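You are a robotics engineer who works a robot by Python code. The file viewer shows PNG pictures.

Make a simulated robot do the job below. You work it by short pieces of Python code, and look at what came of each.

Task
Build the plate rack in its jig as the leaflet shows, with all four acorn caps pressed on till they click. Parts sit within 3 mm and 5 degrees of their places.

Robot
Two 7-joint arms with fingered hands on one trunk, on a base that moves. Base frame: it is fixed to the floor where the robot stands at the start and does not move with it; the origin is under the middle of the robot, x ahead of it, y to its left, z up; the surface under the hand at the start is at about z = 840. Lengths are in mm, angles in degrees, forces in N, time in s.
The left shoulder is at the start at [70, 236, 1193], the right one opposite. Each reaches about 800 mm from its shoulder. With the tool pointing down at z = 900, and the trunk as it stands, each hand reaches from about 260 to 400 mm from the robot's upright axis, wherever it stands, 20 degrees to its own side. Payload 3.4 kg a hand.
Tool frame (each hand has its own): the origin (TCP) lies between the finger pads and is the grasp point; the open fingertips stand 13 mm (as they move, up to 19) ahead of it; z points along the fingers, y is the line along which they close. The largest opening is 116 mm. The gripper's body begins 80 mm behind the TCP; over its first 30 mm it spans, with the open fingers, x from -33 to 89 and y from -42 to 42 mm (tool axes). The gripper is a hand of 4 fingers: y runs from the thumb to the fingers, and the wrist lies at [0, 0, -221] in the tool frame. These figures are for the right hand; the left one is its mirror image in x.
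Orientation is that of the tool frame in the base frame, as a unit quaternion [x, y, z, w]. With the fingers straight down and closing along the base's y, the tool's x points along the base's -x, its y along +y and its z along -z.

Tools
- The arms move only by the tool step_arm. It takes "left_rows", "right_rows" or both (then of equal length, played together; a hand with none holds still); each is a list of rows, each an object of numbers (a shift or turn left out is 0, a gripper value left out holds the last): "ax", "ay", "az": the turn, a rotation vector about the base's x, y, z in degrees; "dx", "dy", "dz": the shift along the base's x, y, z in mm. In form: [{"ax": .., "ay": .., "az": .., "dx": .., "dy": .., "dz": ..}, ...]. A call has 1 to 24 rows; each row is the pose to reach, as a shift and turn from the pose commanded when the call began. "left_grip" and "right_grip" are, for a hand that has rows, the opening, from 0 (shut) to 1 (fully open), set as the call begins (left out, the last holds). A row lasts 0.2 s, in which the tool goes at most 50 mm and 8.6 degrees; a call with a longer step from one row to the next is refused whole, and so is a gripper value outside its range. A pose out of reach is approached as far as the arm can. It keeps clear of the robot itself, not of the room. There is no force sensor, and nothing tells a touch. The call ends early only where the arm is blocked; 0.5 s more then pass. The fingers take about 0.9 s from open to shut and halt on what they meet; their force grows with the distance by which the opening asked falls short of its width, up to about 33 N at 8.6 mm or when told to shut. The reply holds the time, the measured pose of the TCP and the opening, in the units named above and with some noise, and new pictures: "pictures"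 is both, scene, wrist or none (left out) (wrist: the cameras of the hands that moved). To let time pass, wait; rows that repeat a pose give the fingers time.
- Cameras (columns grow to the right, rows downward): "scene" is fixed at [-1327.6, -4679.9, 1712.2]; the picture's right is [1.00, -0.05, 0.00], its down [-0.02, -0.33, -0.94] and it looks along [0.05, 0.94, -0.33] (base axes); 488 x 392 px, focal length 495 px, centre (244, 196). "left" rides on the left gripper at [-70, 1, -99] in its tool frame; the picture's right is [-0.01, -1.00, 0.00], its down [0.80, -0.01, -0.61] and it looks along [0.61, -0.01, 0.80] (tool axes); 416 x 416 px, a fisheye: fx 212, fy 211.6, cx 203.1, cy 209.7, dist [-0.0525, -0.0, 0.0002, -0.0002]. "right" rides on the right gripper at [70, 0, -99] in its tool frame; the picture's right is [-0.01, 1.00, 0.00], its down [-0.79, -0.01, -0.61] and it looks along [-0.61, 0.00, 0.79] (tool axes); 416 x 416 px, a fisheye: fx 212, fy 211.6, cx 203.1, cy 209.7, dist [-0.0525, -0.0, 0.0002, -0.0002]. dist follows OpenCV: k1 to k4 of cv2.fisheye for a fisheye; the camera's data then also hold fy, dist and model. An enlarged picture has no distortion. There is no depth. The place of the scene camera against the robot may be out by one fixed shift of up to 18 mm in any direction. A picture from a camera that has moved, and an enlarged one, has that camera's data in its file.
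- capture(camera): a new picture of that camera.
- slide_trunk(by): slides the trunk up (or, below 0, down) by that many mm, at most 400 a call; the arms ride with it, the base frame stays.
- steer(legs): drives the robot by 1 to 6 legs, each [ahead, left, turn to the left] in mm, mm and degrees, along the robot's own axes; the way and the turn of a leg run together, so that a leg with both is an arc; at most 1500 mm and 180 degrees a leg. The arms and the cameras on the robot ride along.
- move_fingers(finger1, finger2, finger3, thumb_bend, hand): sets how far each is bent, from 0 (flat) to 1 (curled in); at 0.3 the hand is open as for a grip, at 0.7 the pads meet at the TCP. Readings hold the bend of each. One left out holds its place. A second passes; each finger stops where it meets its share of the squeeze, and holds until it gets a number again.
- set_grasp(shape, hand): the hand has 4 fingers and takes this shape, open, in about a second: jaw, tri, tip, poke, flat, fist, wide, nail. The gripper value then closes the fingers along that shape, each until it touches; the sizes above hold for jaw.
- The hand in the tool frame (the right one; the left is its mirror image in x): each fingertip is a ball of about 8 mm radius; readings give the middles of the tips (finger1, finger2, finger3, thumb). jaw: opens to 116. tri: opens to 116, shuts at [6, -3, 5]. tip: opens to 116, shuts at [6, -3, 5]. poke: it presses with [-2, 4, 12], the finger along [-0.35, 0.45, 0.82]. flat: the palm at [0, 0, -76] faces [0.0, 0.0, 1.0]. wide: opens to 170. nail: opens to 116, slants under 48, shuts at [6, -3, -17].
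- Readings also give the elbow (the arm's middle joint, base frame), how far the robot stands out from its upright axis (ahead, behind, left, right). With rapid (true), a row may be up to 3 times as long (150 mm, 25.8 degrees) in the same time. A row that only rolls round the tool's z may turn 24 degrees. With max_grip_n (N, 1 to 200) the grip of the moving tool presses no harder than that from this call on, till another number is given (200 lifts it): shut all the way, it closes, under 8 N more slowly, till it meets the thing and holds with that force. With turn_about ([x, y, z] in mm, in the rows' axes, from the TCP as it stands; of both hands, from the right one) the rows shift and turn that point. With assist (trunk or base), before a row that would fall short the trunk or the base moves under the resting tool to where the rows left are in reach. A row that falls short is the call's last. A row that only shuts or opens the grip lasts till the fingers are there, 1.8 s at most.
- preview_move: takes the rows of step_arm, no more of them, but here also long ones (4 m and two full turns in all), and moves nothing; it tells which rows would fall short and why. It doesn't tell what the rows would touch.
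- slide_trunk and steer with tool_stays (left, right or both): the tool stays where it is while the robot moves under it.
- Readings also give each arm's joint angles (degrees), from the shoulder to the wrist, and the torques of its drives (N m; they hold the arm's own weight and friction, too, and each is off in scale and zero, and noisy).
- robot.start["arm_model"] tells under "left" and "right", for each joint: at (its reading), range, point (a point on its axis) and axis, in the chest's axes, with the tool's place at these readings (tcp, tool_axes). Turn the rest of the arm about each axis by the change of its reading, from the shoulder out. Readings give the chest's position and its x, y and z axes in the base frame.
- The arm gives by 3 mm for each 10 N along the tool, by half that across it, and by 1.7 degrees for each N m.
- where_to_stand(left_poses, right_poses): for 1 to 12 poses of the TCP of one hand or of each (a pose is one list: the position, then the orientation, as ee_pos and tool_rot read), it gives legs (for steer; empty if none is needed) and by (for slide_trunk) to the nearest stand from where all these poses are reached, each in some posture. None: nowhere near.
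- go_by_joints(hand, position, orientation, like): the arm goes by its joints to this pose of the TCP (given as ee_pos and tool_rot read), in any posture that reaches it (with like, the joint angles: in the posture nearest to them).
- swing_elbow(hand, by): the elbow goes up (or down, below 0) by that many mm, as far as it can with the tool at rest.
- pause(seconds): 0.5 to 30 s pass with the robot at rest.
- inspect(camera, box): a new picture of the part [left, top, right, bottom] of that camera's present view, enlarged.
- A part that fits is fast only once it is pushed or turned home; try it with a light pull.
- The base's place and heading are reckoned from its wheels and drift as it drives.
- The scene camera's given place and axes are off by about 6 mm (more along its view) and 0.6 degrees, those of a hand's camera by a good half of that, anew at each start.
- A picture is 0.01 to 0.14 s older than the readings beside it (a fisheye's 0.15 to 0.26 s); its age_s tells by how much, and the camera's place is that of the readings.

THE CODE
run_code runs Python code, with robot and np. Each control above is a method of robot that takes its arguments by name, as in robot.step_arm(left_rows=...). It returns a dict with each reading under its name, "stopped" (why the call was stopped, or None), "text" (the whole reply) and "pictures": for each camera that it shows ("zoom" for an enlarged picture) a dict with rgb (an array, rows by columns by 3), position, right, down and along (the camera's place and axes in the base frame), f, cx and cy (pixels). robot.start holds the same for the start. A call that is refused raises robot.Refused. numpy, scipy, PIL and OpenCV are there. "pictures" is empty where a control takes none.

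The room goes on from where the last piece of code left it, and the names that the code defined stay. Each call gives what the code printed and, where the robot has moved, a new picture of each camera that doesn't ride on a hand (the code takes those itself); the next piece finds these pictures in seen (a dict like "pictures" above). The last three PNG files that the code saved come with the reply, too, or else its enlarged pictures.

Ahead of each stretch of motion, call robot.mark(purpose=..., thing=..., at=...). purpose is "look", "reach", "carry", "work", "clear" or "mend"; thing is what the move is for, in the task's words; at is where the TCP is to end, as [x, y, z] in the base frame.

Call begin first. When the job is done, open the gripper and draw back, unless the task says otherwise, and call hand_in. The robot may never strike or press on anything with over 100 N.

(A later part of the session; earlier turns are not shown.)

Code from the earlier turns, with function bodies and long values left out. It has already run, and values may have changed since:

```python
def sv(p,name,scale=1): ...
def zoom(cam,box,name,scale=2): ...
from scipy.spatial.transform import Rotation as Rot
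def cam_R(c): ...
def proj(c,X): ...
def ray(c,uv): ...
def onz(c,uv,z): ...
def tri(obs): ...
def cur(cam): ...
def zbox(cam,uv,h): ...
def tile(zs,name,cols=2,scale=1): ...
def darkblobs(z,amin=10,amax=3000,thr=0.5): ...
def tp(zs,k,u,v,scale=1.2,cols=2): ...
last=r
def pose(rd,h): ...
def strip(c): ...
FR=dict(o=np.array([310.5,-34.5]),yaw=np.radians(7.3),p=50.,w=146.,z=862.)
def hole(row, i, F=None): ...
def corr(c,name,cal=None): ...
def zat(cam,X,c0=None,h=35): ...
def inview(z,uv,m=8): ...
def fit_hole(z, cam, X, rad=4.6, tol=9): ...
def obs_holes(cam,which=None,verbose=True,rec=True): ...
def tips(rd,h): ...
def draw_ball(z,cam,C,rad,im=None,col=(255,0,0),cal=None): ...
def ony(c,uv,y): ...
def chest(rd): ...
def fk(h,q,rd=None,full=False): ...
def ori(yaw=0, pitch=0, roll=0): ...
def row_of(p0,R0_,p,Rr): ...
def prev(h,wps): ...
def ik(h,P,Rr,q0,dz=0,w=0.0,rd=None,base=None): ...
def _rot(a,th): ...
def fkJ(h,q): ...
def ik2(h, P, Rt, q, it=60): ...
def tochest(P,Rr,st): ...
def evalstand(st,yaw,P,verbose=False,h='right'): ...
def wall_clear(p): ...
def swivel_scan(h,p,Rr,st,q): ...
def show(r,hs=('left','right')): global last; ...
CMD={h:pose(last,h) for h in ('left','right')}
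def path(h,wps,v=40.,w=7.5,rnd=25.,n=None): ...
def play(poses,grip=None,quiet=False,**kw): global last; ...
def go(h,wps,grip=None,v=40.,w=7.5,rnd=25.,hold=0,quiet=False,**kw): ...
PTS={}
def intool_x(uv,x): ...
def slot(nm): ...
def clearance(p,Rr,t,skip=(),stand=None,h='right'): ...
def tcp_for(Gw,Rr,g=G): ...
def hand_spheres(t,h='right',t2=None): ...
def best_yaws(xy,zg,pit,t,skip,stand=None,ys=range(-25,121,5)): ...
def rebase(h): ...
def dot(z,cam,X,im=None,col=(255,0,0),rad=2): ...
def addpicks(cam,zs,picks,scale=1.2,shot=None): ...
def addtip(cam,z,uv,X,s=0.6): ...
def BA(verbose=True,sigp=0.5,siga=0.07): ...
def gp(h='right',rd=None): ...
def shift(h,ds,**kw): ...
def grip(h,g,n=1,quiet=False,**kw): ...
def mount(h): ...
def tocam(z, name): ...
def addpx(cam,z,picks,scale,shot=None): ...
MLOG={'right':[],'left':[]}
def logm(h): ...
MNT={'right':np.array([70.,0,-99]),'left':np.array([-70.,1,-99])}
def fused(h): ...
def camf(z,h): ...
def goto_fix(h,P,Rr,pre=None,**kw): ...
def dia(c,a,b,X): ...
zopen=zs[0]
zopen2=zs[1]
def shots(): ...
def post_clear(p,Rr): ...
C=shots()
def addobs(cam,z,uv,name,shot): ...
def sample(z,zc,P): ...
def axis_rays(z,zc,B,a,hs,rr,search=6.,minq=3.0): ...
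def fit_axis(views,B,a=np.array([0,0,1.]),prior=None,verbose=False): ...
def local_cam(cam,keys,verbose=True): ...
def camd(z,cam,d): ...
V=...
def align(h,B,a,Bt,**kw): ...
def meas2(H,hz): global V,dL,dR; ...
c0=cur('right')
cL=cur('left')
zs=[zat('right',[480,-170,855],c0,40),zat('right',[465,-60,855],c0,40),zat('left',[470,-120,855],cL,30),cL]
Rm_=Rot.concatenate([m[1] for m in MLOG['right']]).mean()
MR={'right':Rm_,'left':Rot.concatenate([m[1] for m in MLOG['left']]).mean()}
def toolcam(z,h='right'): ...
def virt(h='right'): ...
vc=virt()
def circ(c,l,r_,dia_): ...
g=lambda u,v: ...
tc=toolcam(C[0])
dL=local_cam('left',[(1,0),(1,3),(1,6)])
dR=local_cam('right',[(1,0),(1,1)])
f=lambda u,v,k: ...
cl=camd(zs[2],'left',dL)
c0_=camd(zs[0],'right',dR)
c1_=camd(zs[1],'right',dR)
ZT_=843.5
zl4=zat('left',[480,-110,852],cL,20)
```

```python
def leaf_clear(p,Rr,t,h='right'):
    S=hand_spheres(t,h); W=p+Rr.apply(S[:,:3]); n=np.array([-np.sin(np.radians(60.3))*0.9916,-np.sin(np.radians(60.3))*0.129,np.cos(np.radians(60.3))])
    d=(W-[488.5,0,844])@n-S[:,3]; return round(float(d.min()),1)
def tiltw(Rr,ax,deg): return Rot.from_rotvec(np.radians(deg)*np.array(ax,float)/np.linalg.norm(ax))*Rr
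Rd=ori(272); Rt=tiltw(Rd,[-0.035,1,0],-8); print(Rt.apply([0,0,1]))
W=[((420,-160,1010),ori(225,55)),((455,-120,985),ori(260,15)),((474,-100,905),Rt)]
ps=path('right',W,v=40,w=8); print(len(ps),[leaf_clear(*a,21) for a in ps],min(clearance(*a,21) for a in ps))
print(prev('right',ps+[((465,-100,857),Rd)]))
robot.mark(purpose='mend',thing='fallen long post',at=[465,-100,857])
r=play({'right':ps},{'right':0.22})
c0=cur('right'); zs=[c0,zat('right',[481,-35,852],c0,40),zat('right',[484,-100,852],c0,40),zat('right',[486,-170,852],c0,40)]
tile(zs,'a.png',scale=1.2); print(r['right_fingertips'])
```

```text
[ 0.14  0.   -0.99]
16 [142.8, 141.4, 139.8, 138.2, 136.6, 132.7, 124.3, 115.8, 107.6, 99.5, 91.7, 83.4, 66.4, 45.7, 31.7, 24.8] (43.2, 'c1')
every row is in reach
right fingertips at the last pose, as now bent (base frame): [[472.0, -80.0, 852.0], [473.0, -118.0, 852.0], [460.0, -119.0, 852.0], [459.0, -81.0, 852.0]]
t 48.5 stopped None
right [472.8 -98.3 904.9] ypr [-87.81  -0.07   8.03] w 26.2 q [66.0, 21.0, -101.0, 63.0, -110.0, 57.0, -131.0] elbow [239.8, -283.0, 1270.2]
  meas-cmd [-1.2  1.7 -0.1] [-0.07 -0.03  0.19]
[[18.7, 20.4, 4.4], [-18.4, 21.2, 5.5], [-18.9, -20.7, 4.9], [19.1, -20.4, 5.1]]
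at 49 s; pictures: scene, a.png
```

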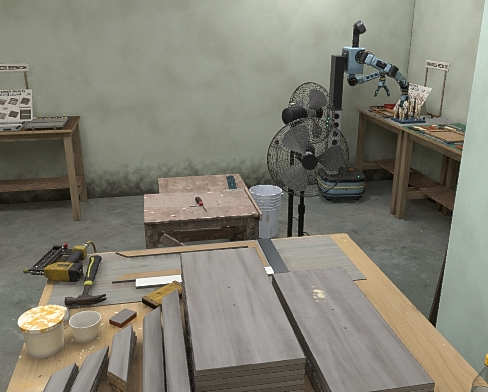

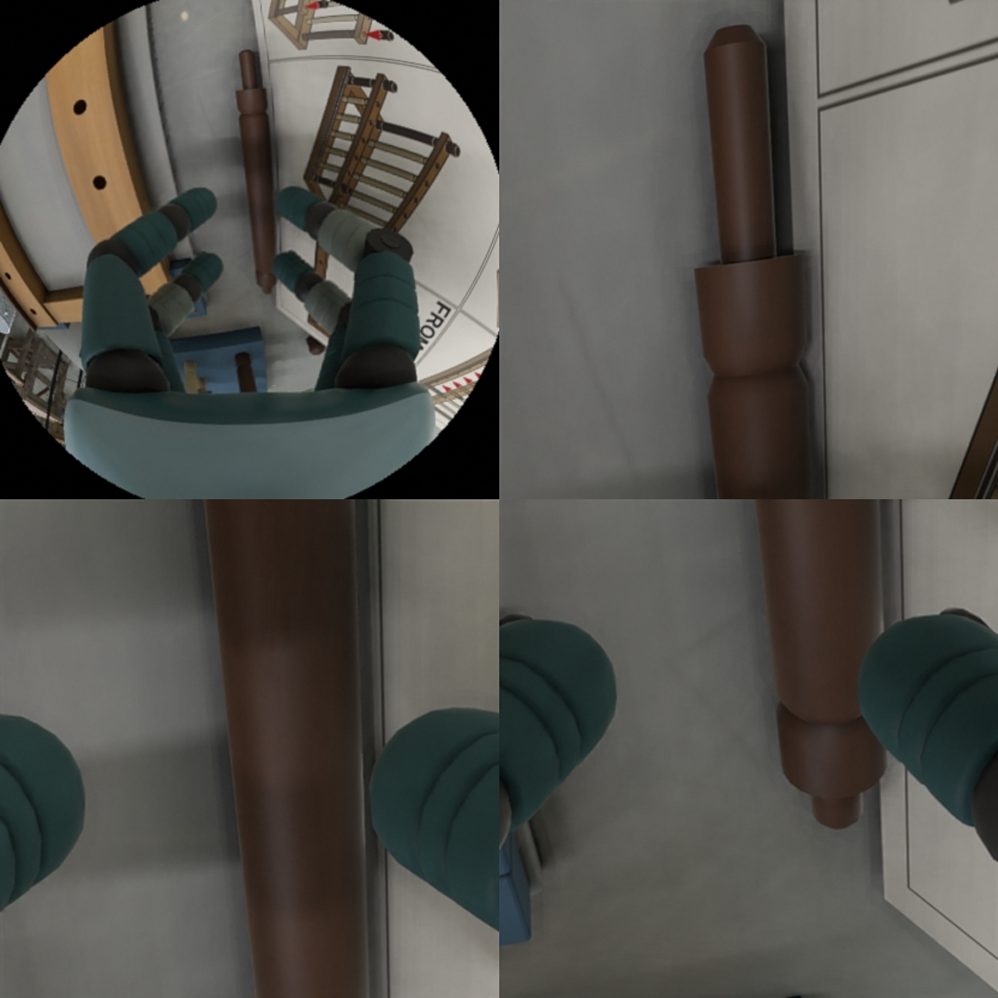

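```python
o=obs_holes('right',verbose=False); print(len(o)); res=BA()
dR=local_cam('right',[(1,2),(1,3)]); dL=local_cam('left',[(1,0),(1,3),(1,6)])
c1_,c2_,c3_=[camd(z,'right',dR) for z in zs[1:]]
print('shoulder',circ(c1_,f(695,267,1),f(806,250,1),17.6),onz(c1_,f(750.5,259,1),852),'top',onz(c1_,f(734,30,1),852))
print('mid',circ(c2_,f(227,700,2),f(361,700,2),17.6),onz(c2_,f(294,700,2),852),'low',onz(c3_,f(834,765,3),852))
print('foot',onz(c1_,f(783,0,1),844),onz(c1_,f(790,240,1),844),onz(c3_,f(884,897,3),844))
zl4=zat('left',[495,-110,852],None,22); sv(zl4,'a.png',2)
zs_=[zat('right',[490,-35,852],c0,40)]; print(np.abs(zs_[0]['rgb'].astype(int).mean()))
```

```text
4
left rot [ 0.28 -0.09 -0.29] shift [ 3.17 -2.31  4.64] sd [0.06 0.08 0.07] [0.58 0.63 0.62]
right rot [0.15 0.12 0.5 ] shift [-1.87 -0.4   2.7 ] sd [0.08 0.05 0.06] [0.3  0.47 0.5 ]
frame [317.44 -37.23] yaw 7.44 p 48.06 w 140.17 z 867.75 sd [0.36 0.33 0.   0.05 0.17 0.54] epochs {1: array([ 0.29, -0.24, -0.  ])}
n 127 rms mm 0.24 max 0.68 ('H', 1, 2) shot rms 0.45
right hole offsets [array([ 0.07, -0.22]), array([ 0.06, -0.09])]
left hole offsets [array([-1.57,  2.71]), array([-1.62,  1.45]), array([-1.74,  0.61])]
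shoulder [481.72 -30.01 852.14] [481.81 -30.06 852.  ] top [478.33  -5.16 852.  ]
mid [490.2  -92.17 849.88] [489.74 -91.32 852.  ] low [ 500.68 -177.44  852.  ]
foot [486.58  -0.36 844.  ] [489.75 -27.28 844.  ] [ 516.04 -222.03  844.  ]
108.86908476639546
at 49 s; pictures: a.png
```

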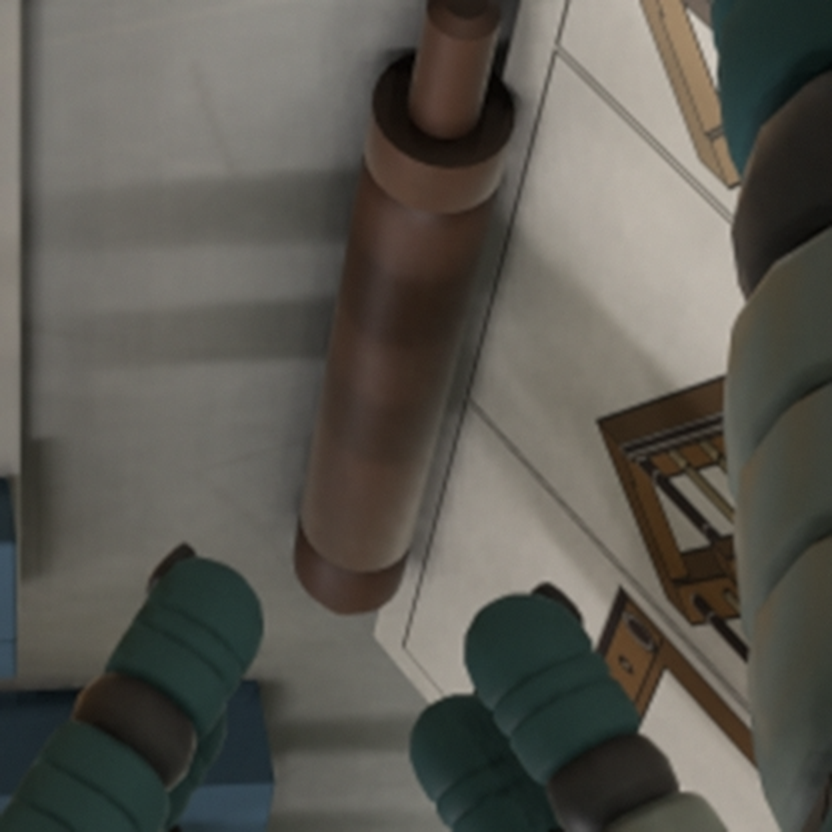

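```python
ex=np.array([0.9916,0.129,0]); ey=np.array([-0.129,0.9916,0]); F0_=np.array([499.0,-97.0,843.0])
def far_tip(X,Hh,tilt):
    Rr=tiltw(ori(277.4),ey,-tilt); return (F0_+X*ex+[0,0,Hh]-Rr.apply([0,20.8,5]),Rr)
W=[far_tip(1.5,38,8),far_tip(0.5,22.5,8),far_tip(-6,18,6),far_tip(-13,12.5,2),far_tip(-16,10,0)]
print([leaf_clear(*w,20.8) for w in W])
off=CMD['right'][0]-(fused('right')[0]*0.5+0.5*(fused('right')[0]-fused('right')[2]+dR)); print(off)
W=[(p+off,Rr) for p,Rr in W]
ps=path('right',W[:1],v=14); sv_=CMD['right']; CMD['right']=W[0]; ps+=path('right',W[1:],v=4.5,w=2,rnd=3); CMD['right']=sv_
print(len(ps))
r=play({'right':ps+[ps[-1]]})
c0=cur('right'); Pc=F0_-36*ex+[0,0,9]
zs=[c0,zat('right',Pc+67*ey,c0,40),zat('right',Pc,c0,45),zat('left',Pc,None,22)]
tile(zs,'a.png',scale=1.2); print(r['right_fingertips'],fused('right')[0])
```

```text
[10.9, 4.0, 7.5, 8.2, 7.7]
[ 0.43 -0.24  0.73]
12
t 51.7 stopped None
right [ 467.6 -100.5  867.3] ypr [-82.78   0.22   1.64] w 26.4 q [61.0, 11.0, -99.0, 43.0, -102.0, 58.0, -150.0] elbow [235.1, -237.2, 1244.4]
  meas-cmd [4.66 1.48 8.57] [ 0.43 -1.6  -0.18]
[[19.9, 22.7, 5.2], [-18.0, 23.0, 5.1], [-18.9, -20.7, 4.9], [19.1, -20.4, 5.1]] [ 468.38 -100.35  866.84]
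at 52 s; pictures: scene, a.png
```

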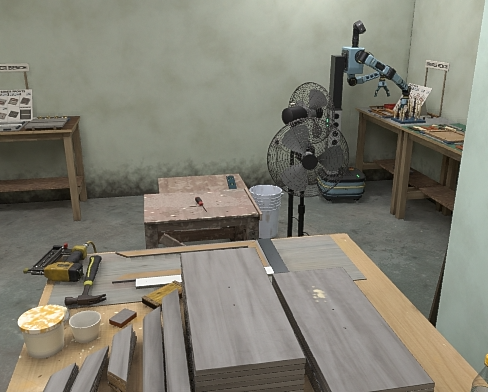

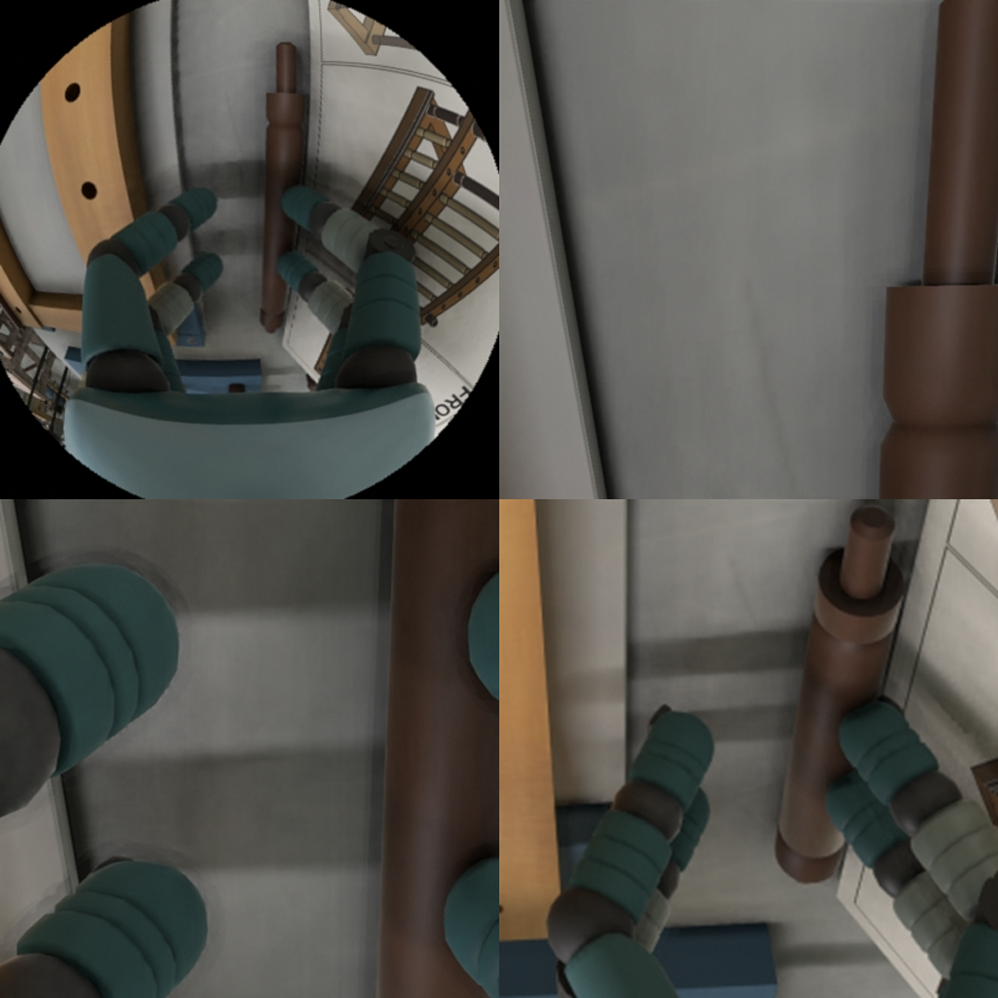

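```python
def far_tip(X,Hh,tilt,t=20.8):
    Rr=tiltw(ori(277.4),ey,-tilt); return (F0_+X*ex+[0,0,Hh]-Rr.apply([0,t,5])+off,Rr)
W=[far_tip(-13,19,0,18.5),far_tip(-14,23,0,18.5),far_tip(-18,23.7,0,18.5),far_tip(-23,24,0,18.5),far_tip(-28,23.7,0,18.5),far_tip(-31,23.2,0,18.5),far_tip(-32,23,0,18.5),far_tip(-32,23,0,18.5),far_tip(-32,25,0,18.5),far_tip(-32,29,0,18.5)]
r=play({'right':W},{'right':0.18})
c0=cur('right'); Pc=F0_-30*ex+[0,0,9]
zs=[c0,zat('right',Pc+67*ey,c0,40),zat('right',Pc-30*ey,c0,45),zat('left',Pc,None,22)]
tile(zs,'a.png',scale=1.2); print(r['right_fingertips'],fused('right')[0])
```

```text
t 54.4 stopped None
right [ 448.4 -105.6  875.7] ypr [-82.62   0.16   0.01] w 20.7 q [62.0, 17.0, -100.0, 54.0, -103.0, 60.0, -144.0] elbow [237.5, -261.9, 1253.0]
  meas-cmd [-0.95 -1.85 -2.03] [ 0.16  0.01 -0.02]
[[19.3, 18.2, 5.3], [-18.6, 18.5, 3.6], [-18.9, -17.6, 5.6], [18.8, -18.0, 4.4]] [ 449.04 -105.42  875.45]
at 54 s; pictures: scene, a.png
```

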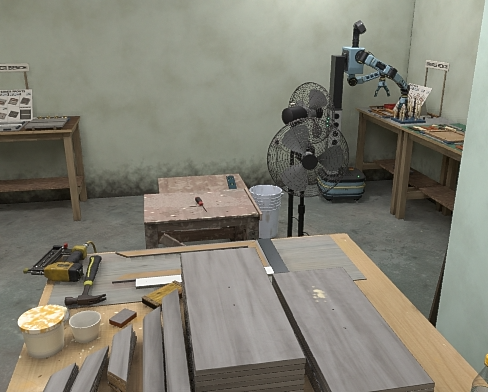

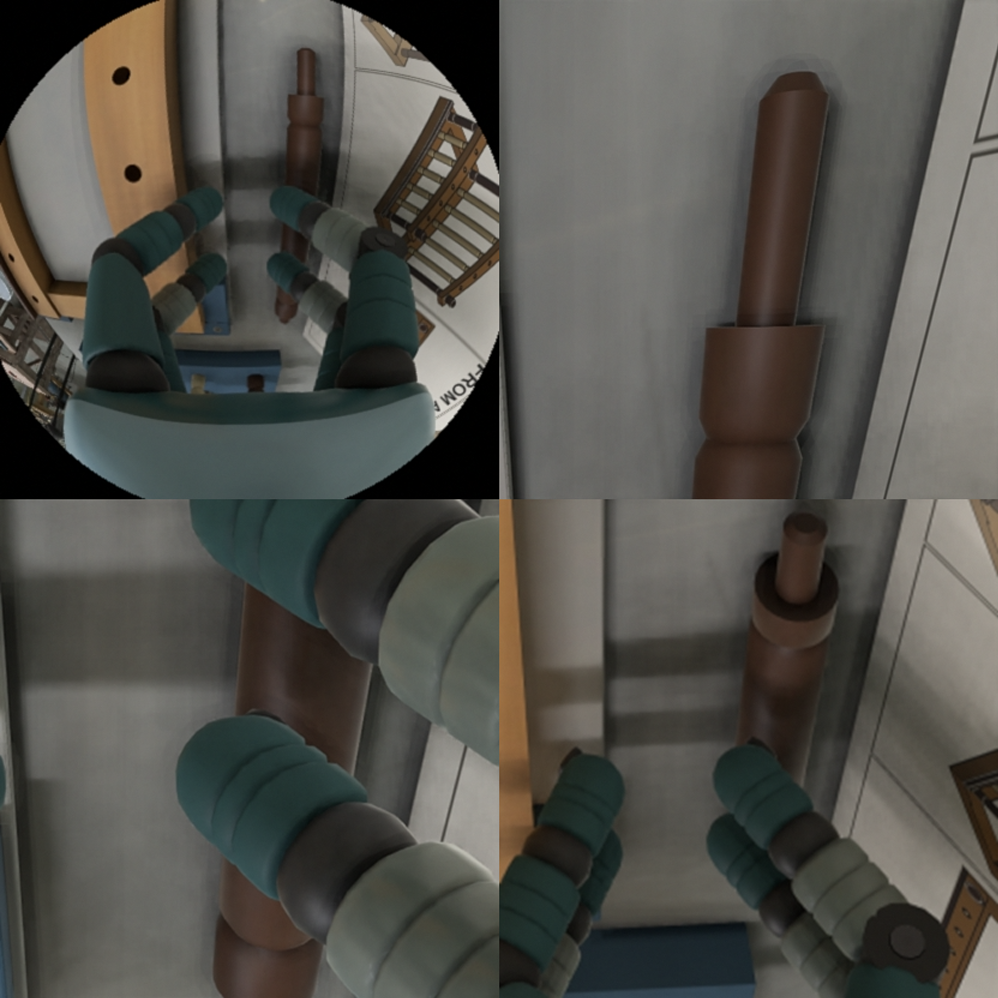

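```python
o=obs_holes('right',verbose=False); print(len(o))
dR=local_cam('right',[(1,2),(1,3)]); print(fused('right')[2])
c1_=camd(zs[1],'right',dR); print('before: shoulder',circ(c1_,f(706,326,1),f(825,325,1),17.6),onz(c1_,f(765.5,326,1),851.8))
zs2=[c0:=cur('right'),zat('right',Pc+67*ey,c0,40),zat('right',Pc-75*ey,c0,35),zat('left',Pc,None,22)]
tile(zs2,'a.png',scale=1.2)
```

```text
4
right hole offsets [array([-0.12,  0.81]), array([-0.31,  1.06])]
[-0.64 -0.18  0.25]
before: shoulder [469.09 -33.7  849.89] [468.78 -33.78 851.8 ]
at 54 s; pictures: a.png
```

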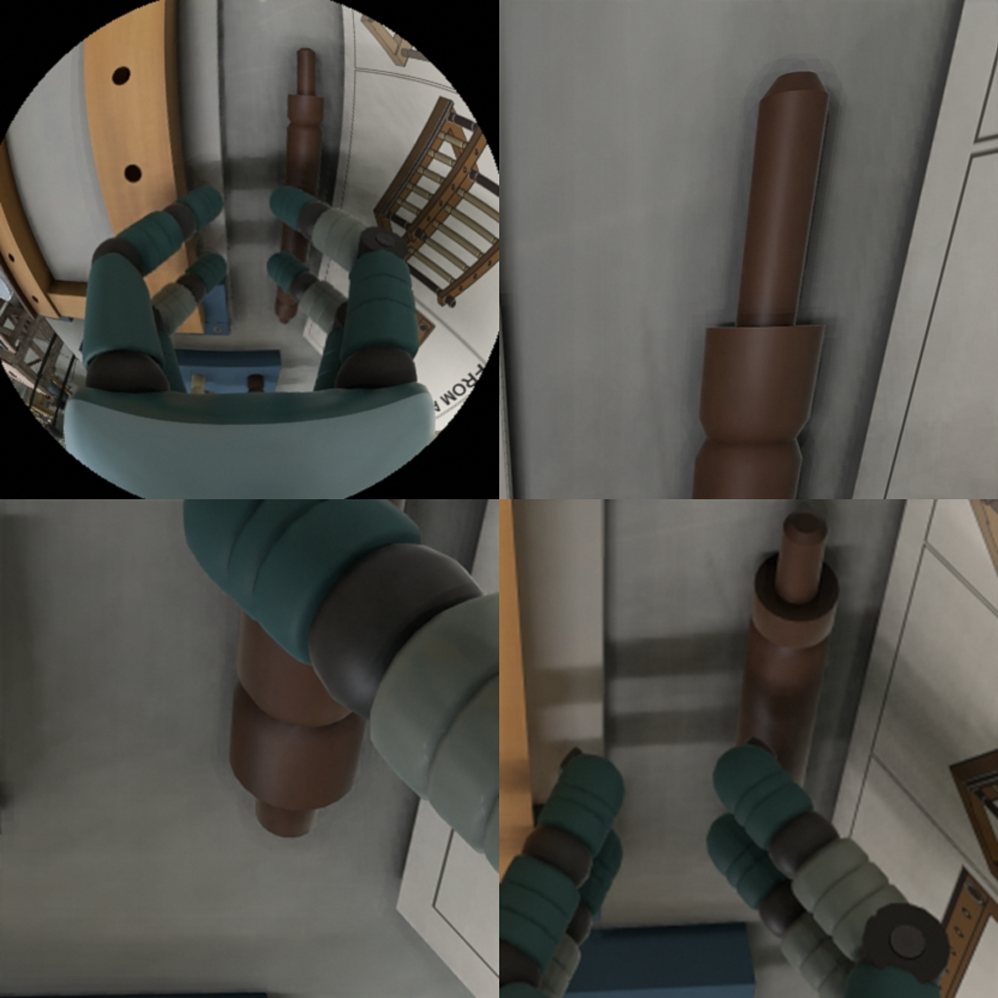

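```python
TS=onz(c1_,f(765.5,326,1),851.3); LS=onz(camd(zs2[2],'right',dR),f(293,762,2),851.3); print(TS,LS,np.linalg.norm(TS-LS))
u=(TS-LS)/np.linalg.norm(TS-LS); ang=np.degrees(np.arctan2(-u[1],-u[0])); Pc=TS-67*u; print(ang,(Pc-F0_)@ex)
pf=fused('right')[0]; pv=pf-fused('right')[2]+dR; off=CMD['right'][0]-(pf+pv)/2; print(off)
Rg=tiltw(ori(ang),ey,-3)
Pg=Pc+[0,0,0.5]-0.6*ex-Rg.apply([0,0,4.8]); print(Pg,leaf_clear(Pg,Rg,19.8))
r=go('right',[(Pg+off+[0,0,22],Rg),(Pg+off,Rg)],grip=0.205,v=9,rnd=3)
c0=cur('right'); zs=[zat('right',TS,c0,35)]+shots()+[zat('left',Pc,None,22)]
tile(zs,'a.png',scale=1.2); print(r['right_fingertips'],fused('right')[0])
```

```text
[468.91 -33.77 851.3 ] [ 488.28 -180.12  851.3 ] 147.62880214542665
-82.45815931954256 -21.5330018198562
[0.1  1.12 2.4 ]
[ 476.86 -100.3   856.59] -2.2
t 56.5 stopped None
right [476.  -99.9 857.8] ypr [-82.21   0.1    3.26] w 24.5 q [60.0, 9.0, -99.0, 39.0, -102.0, 56.0, -152.0] elbow [233.2, -228.2, 1242.3]
  meas-cmd [-0.96 -0.71 -1.2 ] [ 0.14 -0.24  0.25]
[[19.0, 18.6, 4.6], [-19.2, 19.1, 3.6], [-19.0, -20.0, 4.5], [19.2, -20.2, 5.6]] [ 477.62 -100.36  858.22]
at 57 s; pictures: scene, a.png
```

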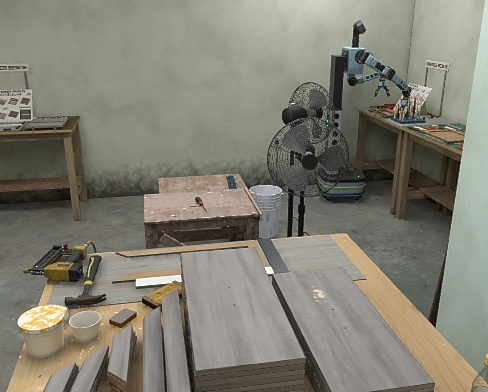

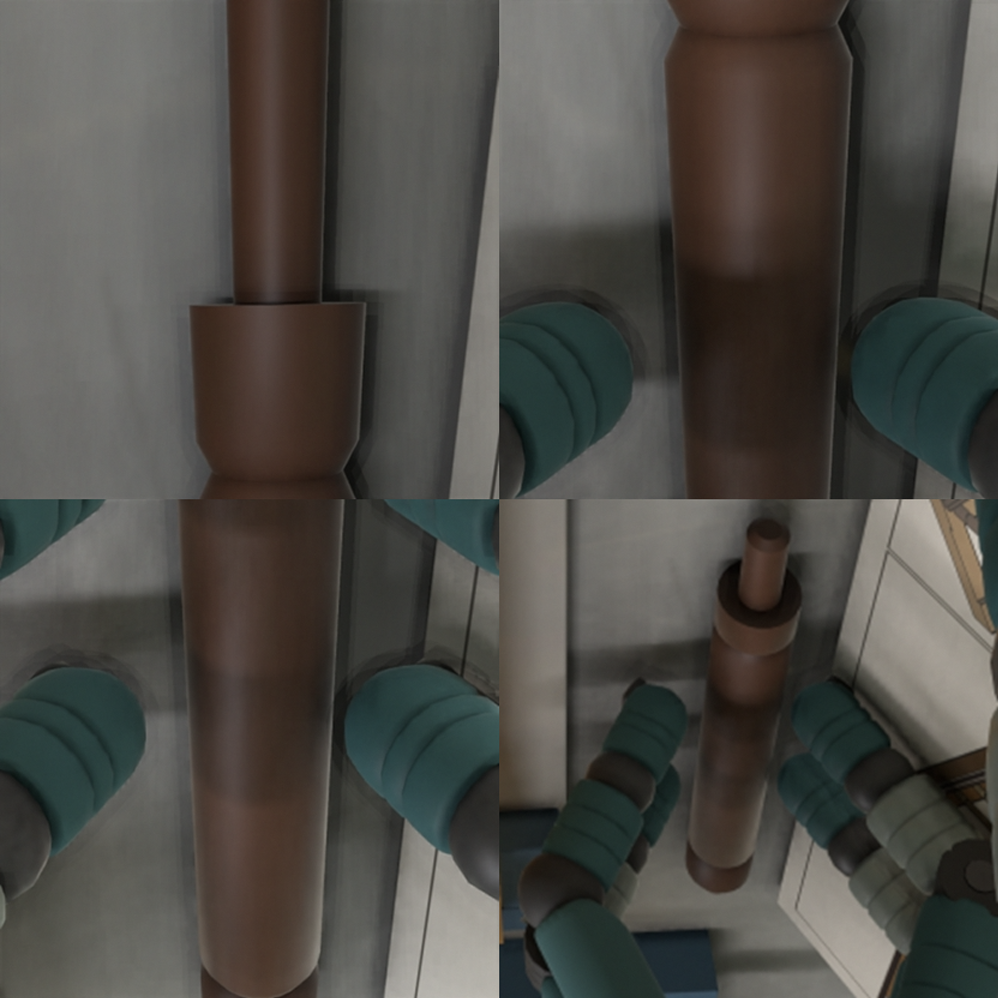

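```python
tc=toolcam(zs[0]); print('collar',[circ(tc,f(190,306,0),f(365.5,302,0),d_) for d_ in (17.5,17.8)])
tc=toolcam(zs[1]); print('tips',circ(tc,f(633,372,1),f(853,370,1),22.8),'body',circ(tc,f(680,372,1),f(838,370,1),17.6))
tc=toolcam(zs[2]); print('tips',circ(tc,f(146,733,2),f(345,730,2),23.1),'body',circ(tc,f(191,733,2),f(331,730,2),17.6))
for zz in (zopen,): print('earlier body dia ref',circ(toolcam(zopen2),g(753-586,243),g(900-586,243),17.6))
cl=camd(zs[3],'left',local_cam('left',[(1,0),(1,3)],False))
T=fused('right')[0]+pose(last,'right')[1].apply(np.array(last['right_fingertips']))
print('tip balls from left cam at their y',[ony(cl,f(*uv,3),T[k][1]) for k,uv in ((0,(824,713)),(3,(655,717)))],T[[0,3]])
print('shoulder from left',ony(cl,f(758,591,3),TS[1]))
```

```text
collar [array([66.94,  0.99,  8.38]), array([66.91,  1.04, 10.18])]
tips [21.1  -0.83  0.13] body [17.63  1.03  7.11]
tips [-16.68  -1.04   2.12] body [-23.63   0.98  10.1 ]
earlier body dia ref [-18.85  -0.89   5.82]
tip balls from left cam at their y [array([493.34, -78.97, 855.04]), array([454.76, -84.01, 853.2 ])] [[493.7  -78.97 854.72]
 [455.35 -84.01 851.51]]
shoulder from left [469.5  -33.77 848.28]
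at 57 s; pictures: 531_zoom.png, 532_zoom.png
```

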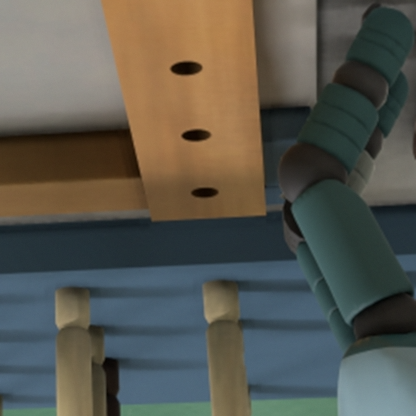

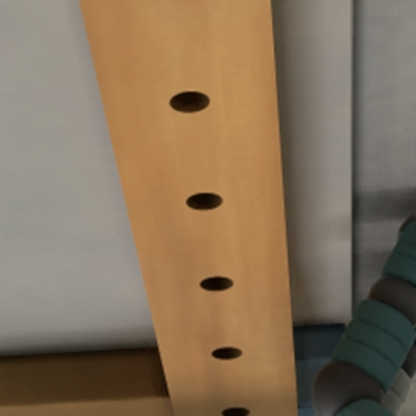

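```python
r=shift('right',[[-0.6,0,-3.2]],v=10,quiet=True); print(fused('right')[0])
r=grip('right',0.0,max_grip_n=4); print(r['right_fingertips'])
r=shift('right',[[-2,0,6],[-8,-1,22]],v=10,rnd=4); print(r['right_fingertips'])
c0=cur('right'); zs=[zbox('right',(204,80),35)]+shots()+[zat('left',Pc+[-8,0,20],None,22)]
tile(zs,'a.png',scale=1.2)
```

```text
[ 476.42 -100.11  855.57]
t 59.0 stopped None
right [ 476.4 -100.4  854.9] ypr [-82.29   0.12   3.09] w 15.0 q [59.0, 9.0, -98.0, 38.0, -102.0, 56.0, -152.0] elbow [232.7, -224.4, 1239.1]
  meas-cmd [ 0.04 -1.21 -0.9 ] [ 0.13 -0.08  0.17]
[[19.5, 15.4, 4.9], [-18.2, 14.8, 3.5], [-19.2, -15.1, 4.5], [18.9, -15.5, 4.8]]
t 60.4 stopped None
right [468.4 -98.9 877.6] ypr [-82.29   0.12   3.09] w 15.0 q [62.0, 15.0, -100.0, 51.0, -104.0, 58.0, -145.0] elbow [238.1, -255.2, 1255.0]
  meas-cmd [ 0.04  1.29 -0.2 ] [ 0.13 -0.08  0.17]
[[19.5, 15.4, 4.9], [-18.2, 14.8, 3.5], [-19.2, -15.1, 4.5], [18.9, -15.5, 4.8]]
at 60 s; pictures: scene, a.png
```

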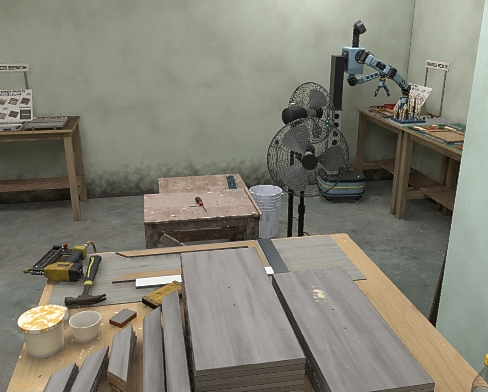

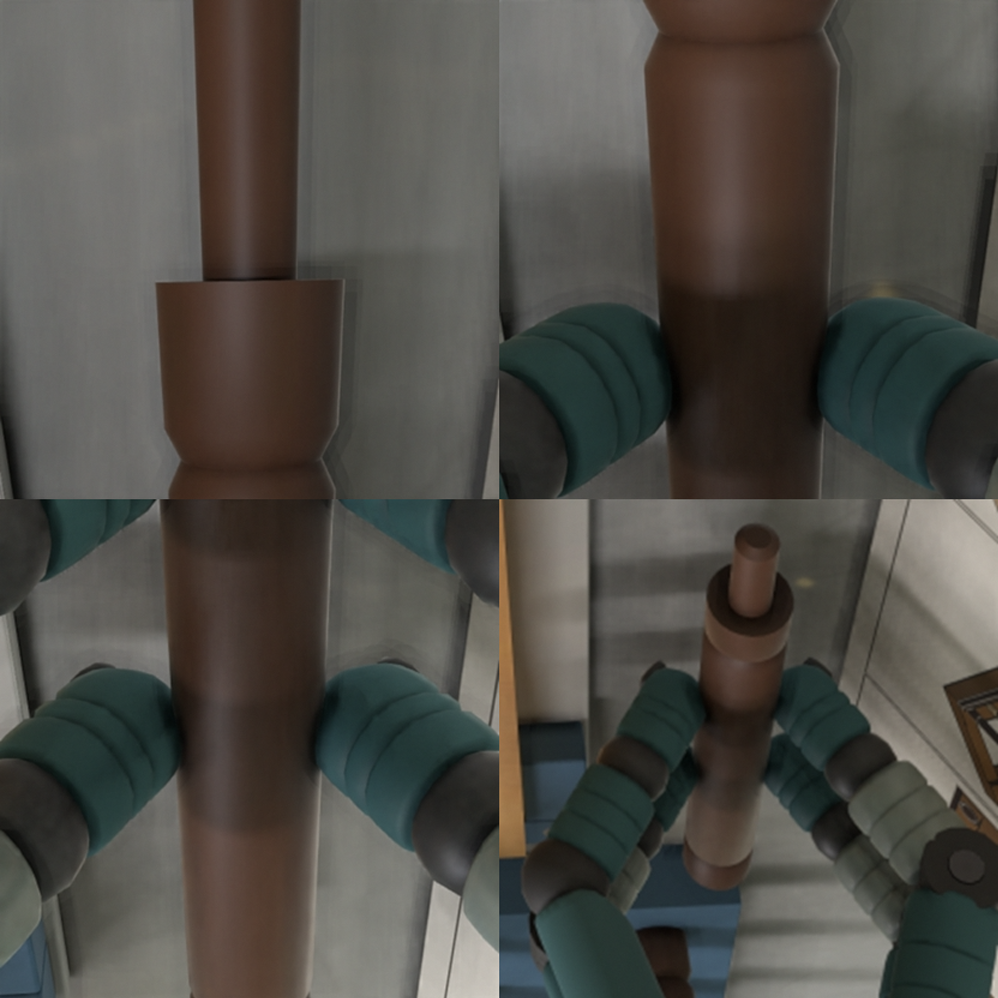

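```python
tc=toolcam(zs[0]); print('collar',[circ(tc,f(156,283,0),f(344,280,0),d_) for d_ in (17.5,17.8)])
print('body',circ(toolcam(zs[1]),f(652,200,1),f(833,200,1),17.6),circ(toolcam(zs[2]),f(182,830,2),f(319,830,2),17.6))
E0=zs
H=hole(1,0); SG=80.
Ri=ori(205,90); Pi=H+[0,0,SG]-Ri.apply([0,0,5])
W=[((450,-105,960),ori(270,8)),((425,-140,1000),ori(235,50)),(Pi+[0,0,55],Ri),(Pi+[0,0,22],Ri)]
ps=path('right',W,v=42,w=8.2); print(len(ps),[round(float((p+Rr.apply([-94,0,5]))[2]),0) for p,Rr in ps],min(clearance(*a,16) for a in ps),min(leaf_clear(*a,16) for a in ps))
print(prev('right',ps+[(Pi-[0,0,5],Ri)]))
```

```text
collar [array([67.1 , -0.66,  4.25]), array([67.07, -0.64,  5.98])]
body [37.41 -0.67  4.07] [-35.71  -0.51   4.77]
18 [888.0, 917.0, 939.0, 937.0, 934.0, 931.0, 928.0, 926.0, 925.0, 923.0, 918.0, 914.0, 911.0, 909.0, 908.0, 906.0, 888.0, 876.0] (36.1, 'a1') 28.4
right hand would fall short: row 14, 15, 16, 17, 18, 19 (row 14: joint 7 at its end (1 is at the shoulder); short by 3.0 mm and 3.0 degrees; another posture of the arm reaches the last pose; with assist the robot looks for a place from which the rows are in reach)
right fingertips at the last pose, as now bent (base frame): [[411.0, -186.0, 961.0], [410.0, -187.0, 923.0], [398.0, -160.0, 923.0], [398.0, -160.0, 961.0]]
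at 60 s; pictures: scene
```

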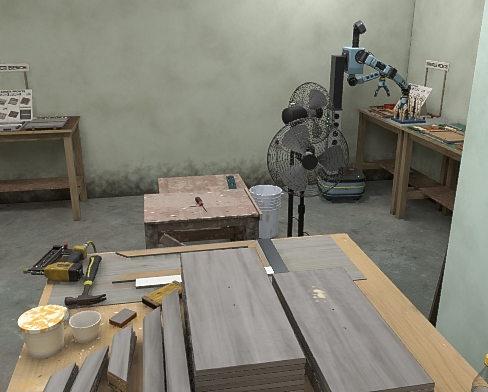

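```python
def try_paths(cands,endw,v=42,w=8.2):
    out=[]
    for W in cands:
        ps=path('right',W,v=v,w=w); t=prev('right',(ps+endw)[-24:] if len(ps)+len(endw)<=24 else ps[1::2]+endw).split('\n')[0]
        print(len(ps),min(clearance(*a,16) for a in ps),min(leaf_clear(*a,16) for a in ps),t[:150]); out.append(ps)
    return out
endw=[(Pi-[0,0,5],Ri)]
c1=[((450,-110,970),ori(255,5)),((425,-150,1020),ori(205,25)),((410,-170,1020),ori(205,70)),(Pi+[0,0,55],Ri),(Pi+[0,0,22],Ri)]
c2=[((450,-110,970),ori(262,10)),((425,-150,1010),ori(215,35)),(Pi+[0,0,60],Ri),(Pi+[0,0,22],Ri)]
c3=[((450,-105,960),ori(277,15)),((425,-140,1000),ori(255,70)),(Pi+[0,0,55],Ri),(Pi+[0,0,22],Ri)]
c4=[((450,-105,960),ori(275,12)),((425,-140,1000),ori(245,60)),(Pi+[0,0,55],Ri),(Pi+[0,0,22],Ri)]
PS=try_paths([c1,c2,c3,c4],endw)
```

```text
20 (36.1, 'a1') 25.7 every row is in reach
19 (36.1, 'a1') 28.0 every row is in reach
19 (1.7, 'c1') 27.9 right hand would fall short: row 9, 10, 11, 12, 13, 14, 15, 16, 17, 18, 19, 20 (row 9: joint 7 at its end (1 is at the shoulder); short by 9.0 mm and 
18 (28.8, 'c1') 28.3 right hand would fall short: row 13, 14, 15, 16, 17, 18, 19 (row 13: joint 7 at its end (1 is at the shoulder); short by 3.0 mm and 4.0 degrees; anoth
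at 60 s; pictures: scene
```

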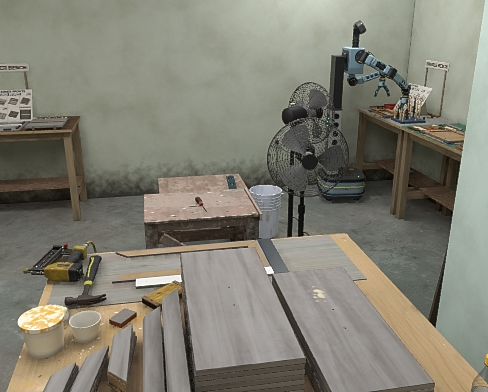

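```python
robot.mark(purpose='carry',thing='long dark post',at=Pi.round().tolist())
r=play({'right':PS[0]}); print(r['right_fingertips'])
def meas2(H,hz,hsR1=[3,5,7,9,20,25,30,35,40],hsR2=[78,82,115,120,125],hsL2=[115,120,125,137,141]):
    global V,dR,dL
    dR=local_cam('right',[(1,1),(1,2)],False); dL=local_cam('left',[(1,0),(1,1)],False)
    zR1=zat('right',H+[0,0,hz+15],None,35); zR2=zat('right',H+[0,0,hz+105],None,50); zL1=zat('left',H+[0,0,45],None,14); zL2=zat('left',H+[0,0,hz+120],None,14)
    V=[(zR1,camd(zR1,'right',dR),hsR1,(7.5,9.5)),(zR2,camd(zR2,'right',dR),hsR2,(7.5,9.5)),(zL1,camd(zL1,'left',dL),[3,5,7,9,20,30,40],(7.5,9.5)),(zL2,camd(zL2,'left',dL),hsL2,(7.5,9.5))]
    B,a,ni,nn=fit_axis(V,H+[0,0,hz]); print('offset',B-H,'tilt',np.degrees(a[:2]),ni,nn)
    tile([dot(v[0],cam,np.array([B+a*h for h in (-14,0,13,50,100,134,147)])-d,rad=1) for v,cam,d in zip(V,('right','right','left','left'),(dR,dR,dL,dL))],'a.png',scale=1.2)
    return B,a
B,a=meas2(H,22); zc_=zbox('right',(204,80),35); sv(zc_,'b.png',1.2)
```

```text
t 66.2 stopped None
right [ 401.1 -171.1  968.4] ypr [-96.06  89.74  59.19] w 15.3 q [-12.0, 37.0, -32.0, 86.0, -148.0, -33.0, -94.0] elbow [-19.6, -364.0, 1155.5]
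  meas-cmd [ 0.03  2.14 -1.35] [-0.25  0.03 -0.25]
[[19.2, 13.9, 4.8], [-19.3, 14.1, 4.0], [-19.2, -15.1, 4.5], [18.9, -15.5, 4.8]]
offset [-0.75 -0.08 22.  ] tilt [0.54 0.8 ] 26 26
at 66 s; pictures: scene, a.png, b.png
```

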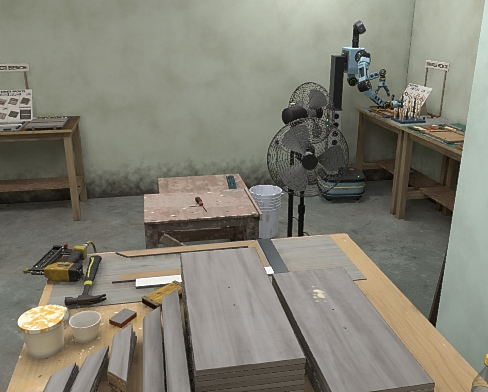

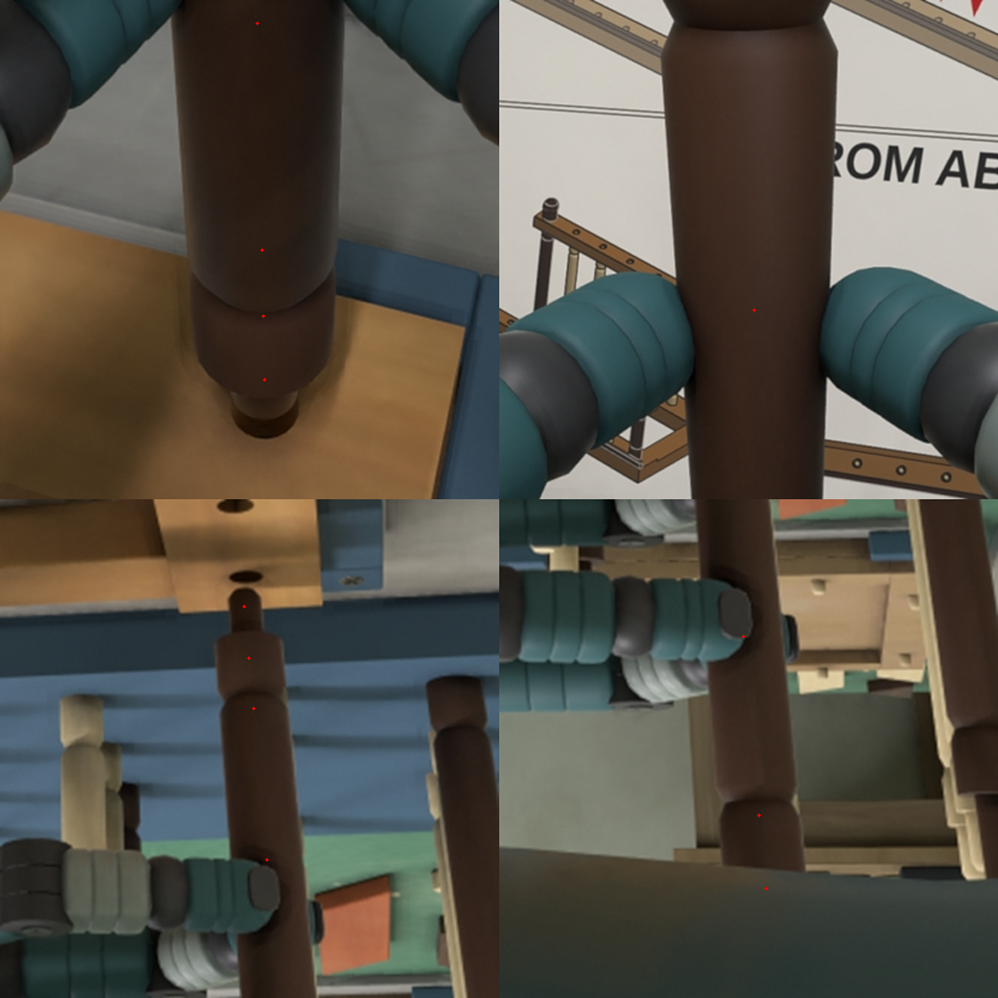

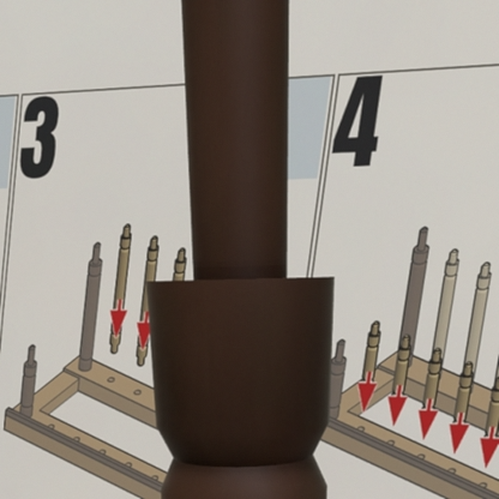

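```python
B=B-a*4
r=align('right',B,a,H+[0,0,17],v=6,grip=0.0,max_grip_n=24); print(r['right_fingertips'],r['right_joint torques'])
B,a=meas2(H,17); zc_=zbox('right',(204,80),35); sv(zc_,'b.png',1.2)
```

```text
t 66.9 stopped None
right [ 400.7 -174.9  967.3] ypr [  61.76   89.25 -142.97] w 14.6 q [-10.0, 38.0, -35.0, 84.0, -146.0, -35.0, -94.0] elbow [-16.6, -365.7, 1154.5]
  meas-cmd [-0.38 -0.64 -1.38] [-0.14  0.19 -0.27]
[[19.4, 13.2, 3.8], [-19.3, 13.0, 3.9], [-18.8, -13.0, 4.4], [19.9, -12.3, 3.5]] [4.42, 4.19, 2.97, 4.17, 0.05, -0.93, -0.01]
offset [ 0.78  0.82 17.  ] tilt [-0.42 -0.64] 23 26
at 67 s; pictures: scene, a.png, b.png
```

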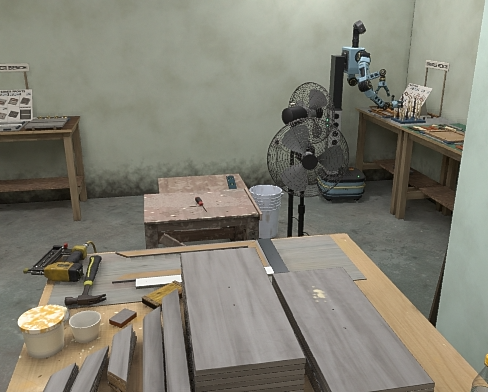

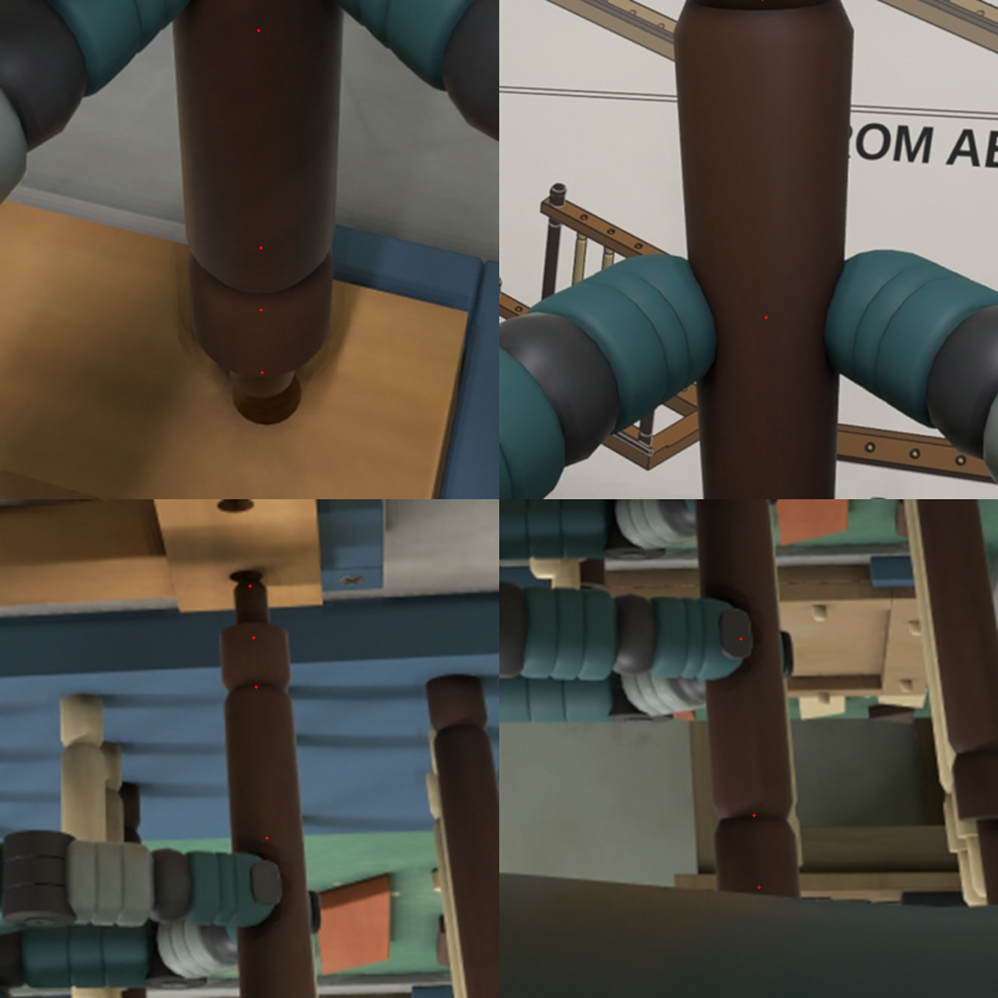

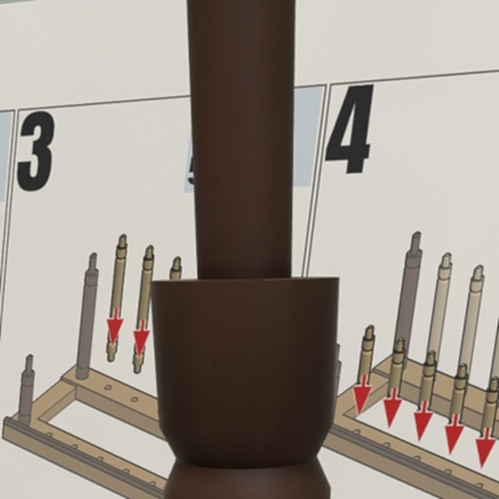

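```python
def aligned_pose(h,B,a,Bt,k=1.0):
    p,Rr=CMD[h]; pf=fused(h)[0]; Rc=Rot.from_rotvec(k*np.cross(a,[0,0,1.]))
    return p+(np.asarray(Bt)+Rc.apply(pf-B)-pf),Rc*Rr
robot.mark(purpose='work',thing='long dark post into the back right hole',at=Pi.round().tolist())
p1,R1_=aligned_pose('right',B,a,H+[0.1,0.1,17],0.85)
r=play({'right':[(p1,R1_),(p1-[0,0,1],R1_),(p1-[0,0,4],R1_),(p1-[0,0,7.5],R1_)]}); print(r['right_fingertips'],r['right_joint torques'])
B,a=meas2(H,9.5); zc_=zbox('right',(204,80),35); sv(zc_,'b.png',1.2)
```

```text
t 68.2 stopped None
right [ 399.5 -173.9  959.7] ypr [  34.22   89.56 -170.61] w 14.6 q [-9.0, 38.0, -38.0, 83.0, -143.0, -36.0, -96.0] elbow [-12.2, -369.2, 1156.7]
  meas-cmd [-1.41  0.3  -1.57] [-0.01 -0.18 -0.17]
[[19.4, 13.2, 3.8], [-19.3, 13.0, 3.9], [-18.8, -13.0, 4.4], [19.9, -12.3, 3.5]] [5.04, 3.34, 3.11, 3.45, -0.07, -0.86, 0.06]
offset [0.37 0.69 9.5 ] tilt [-0.25 -0.02] 25 26
at 68 s; pictures: scene, a.png, b.png
```

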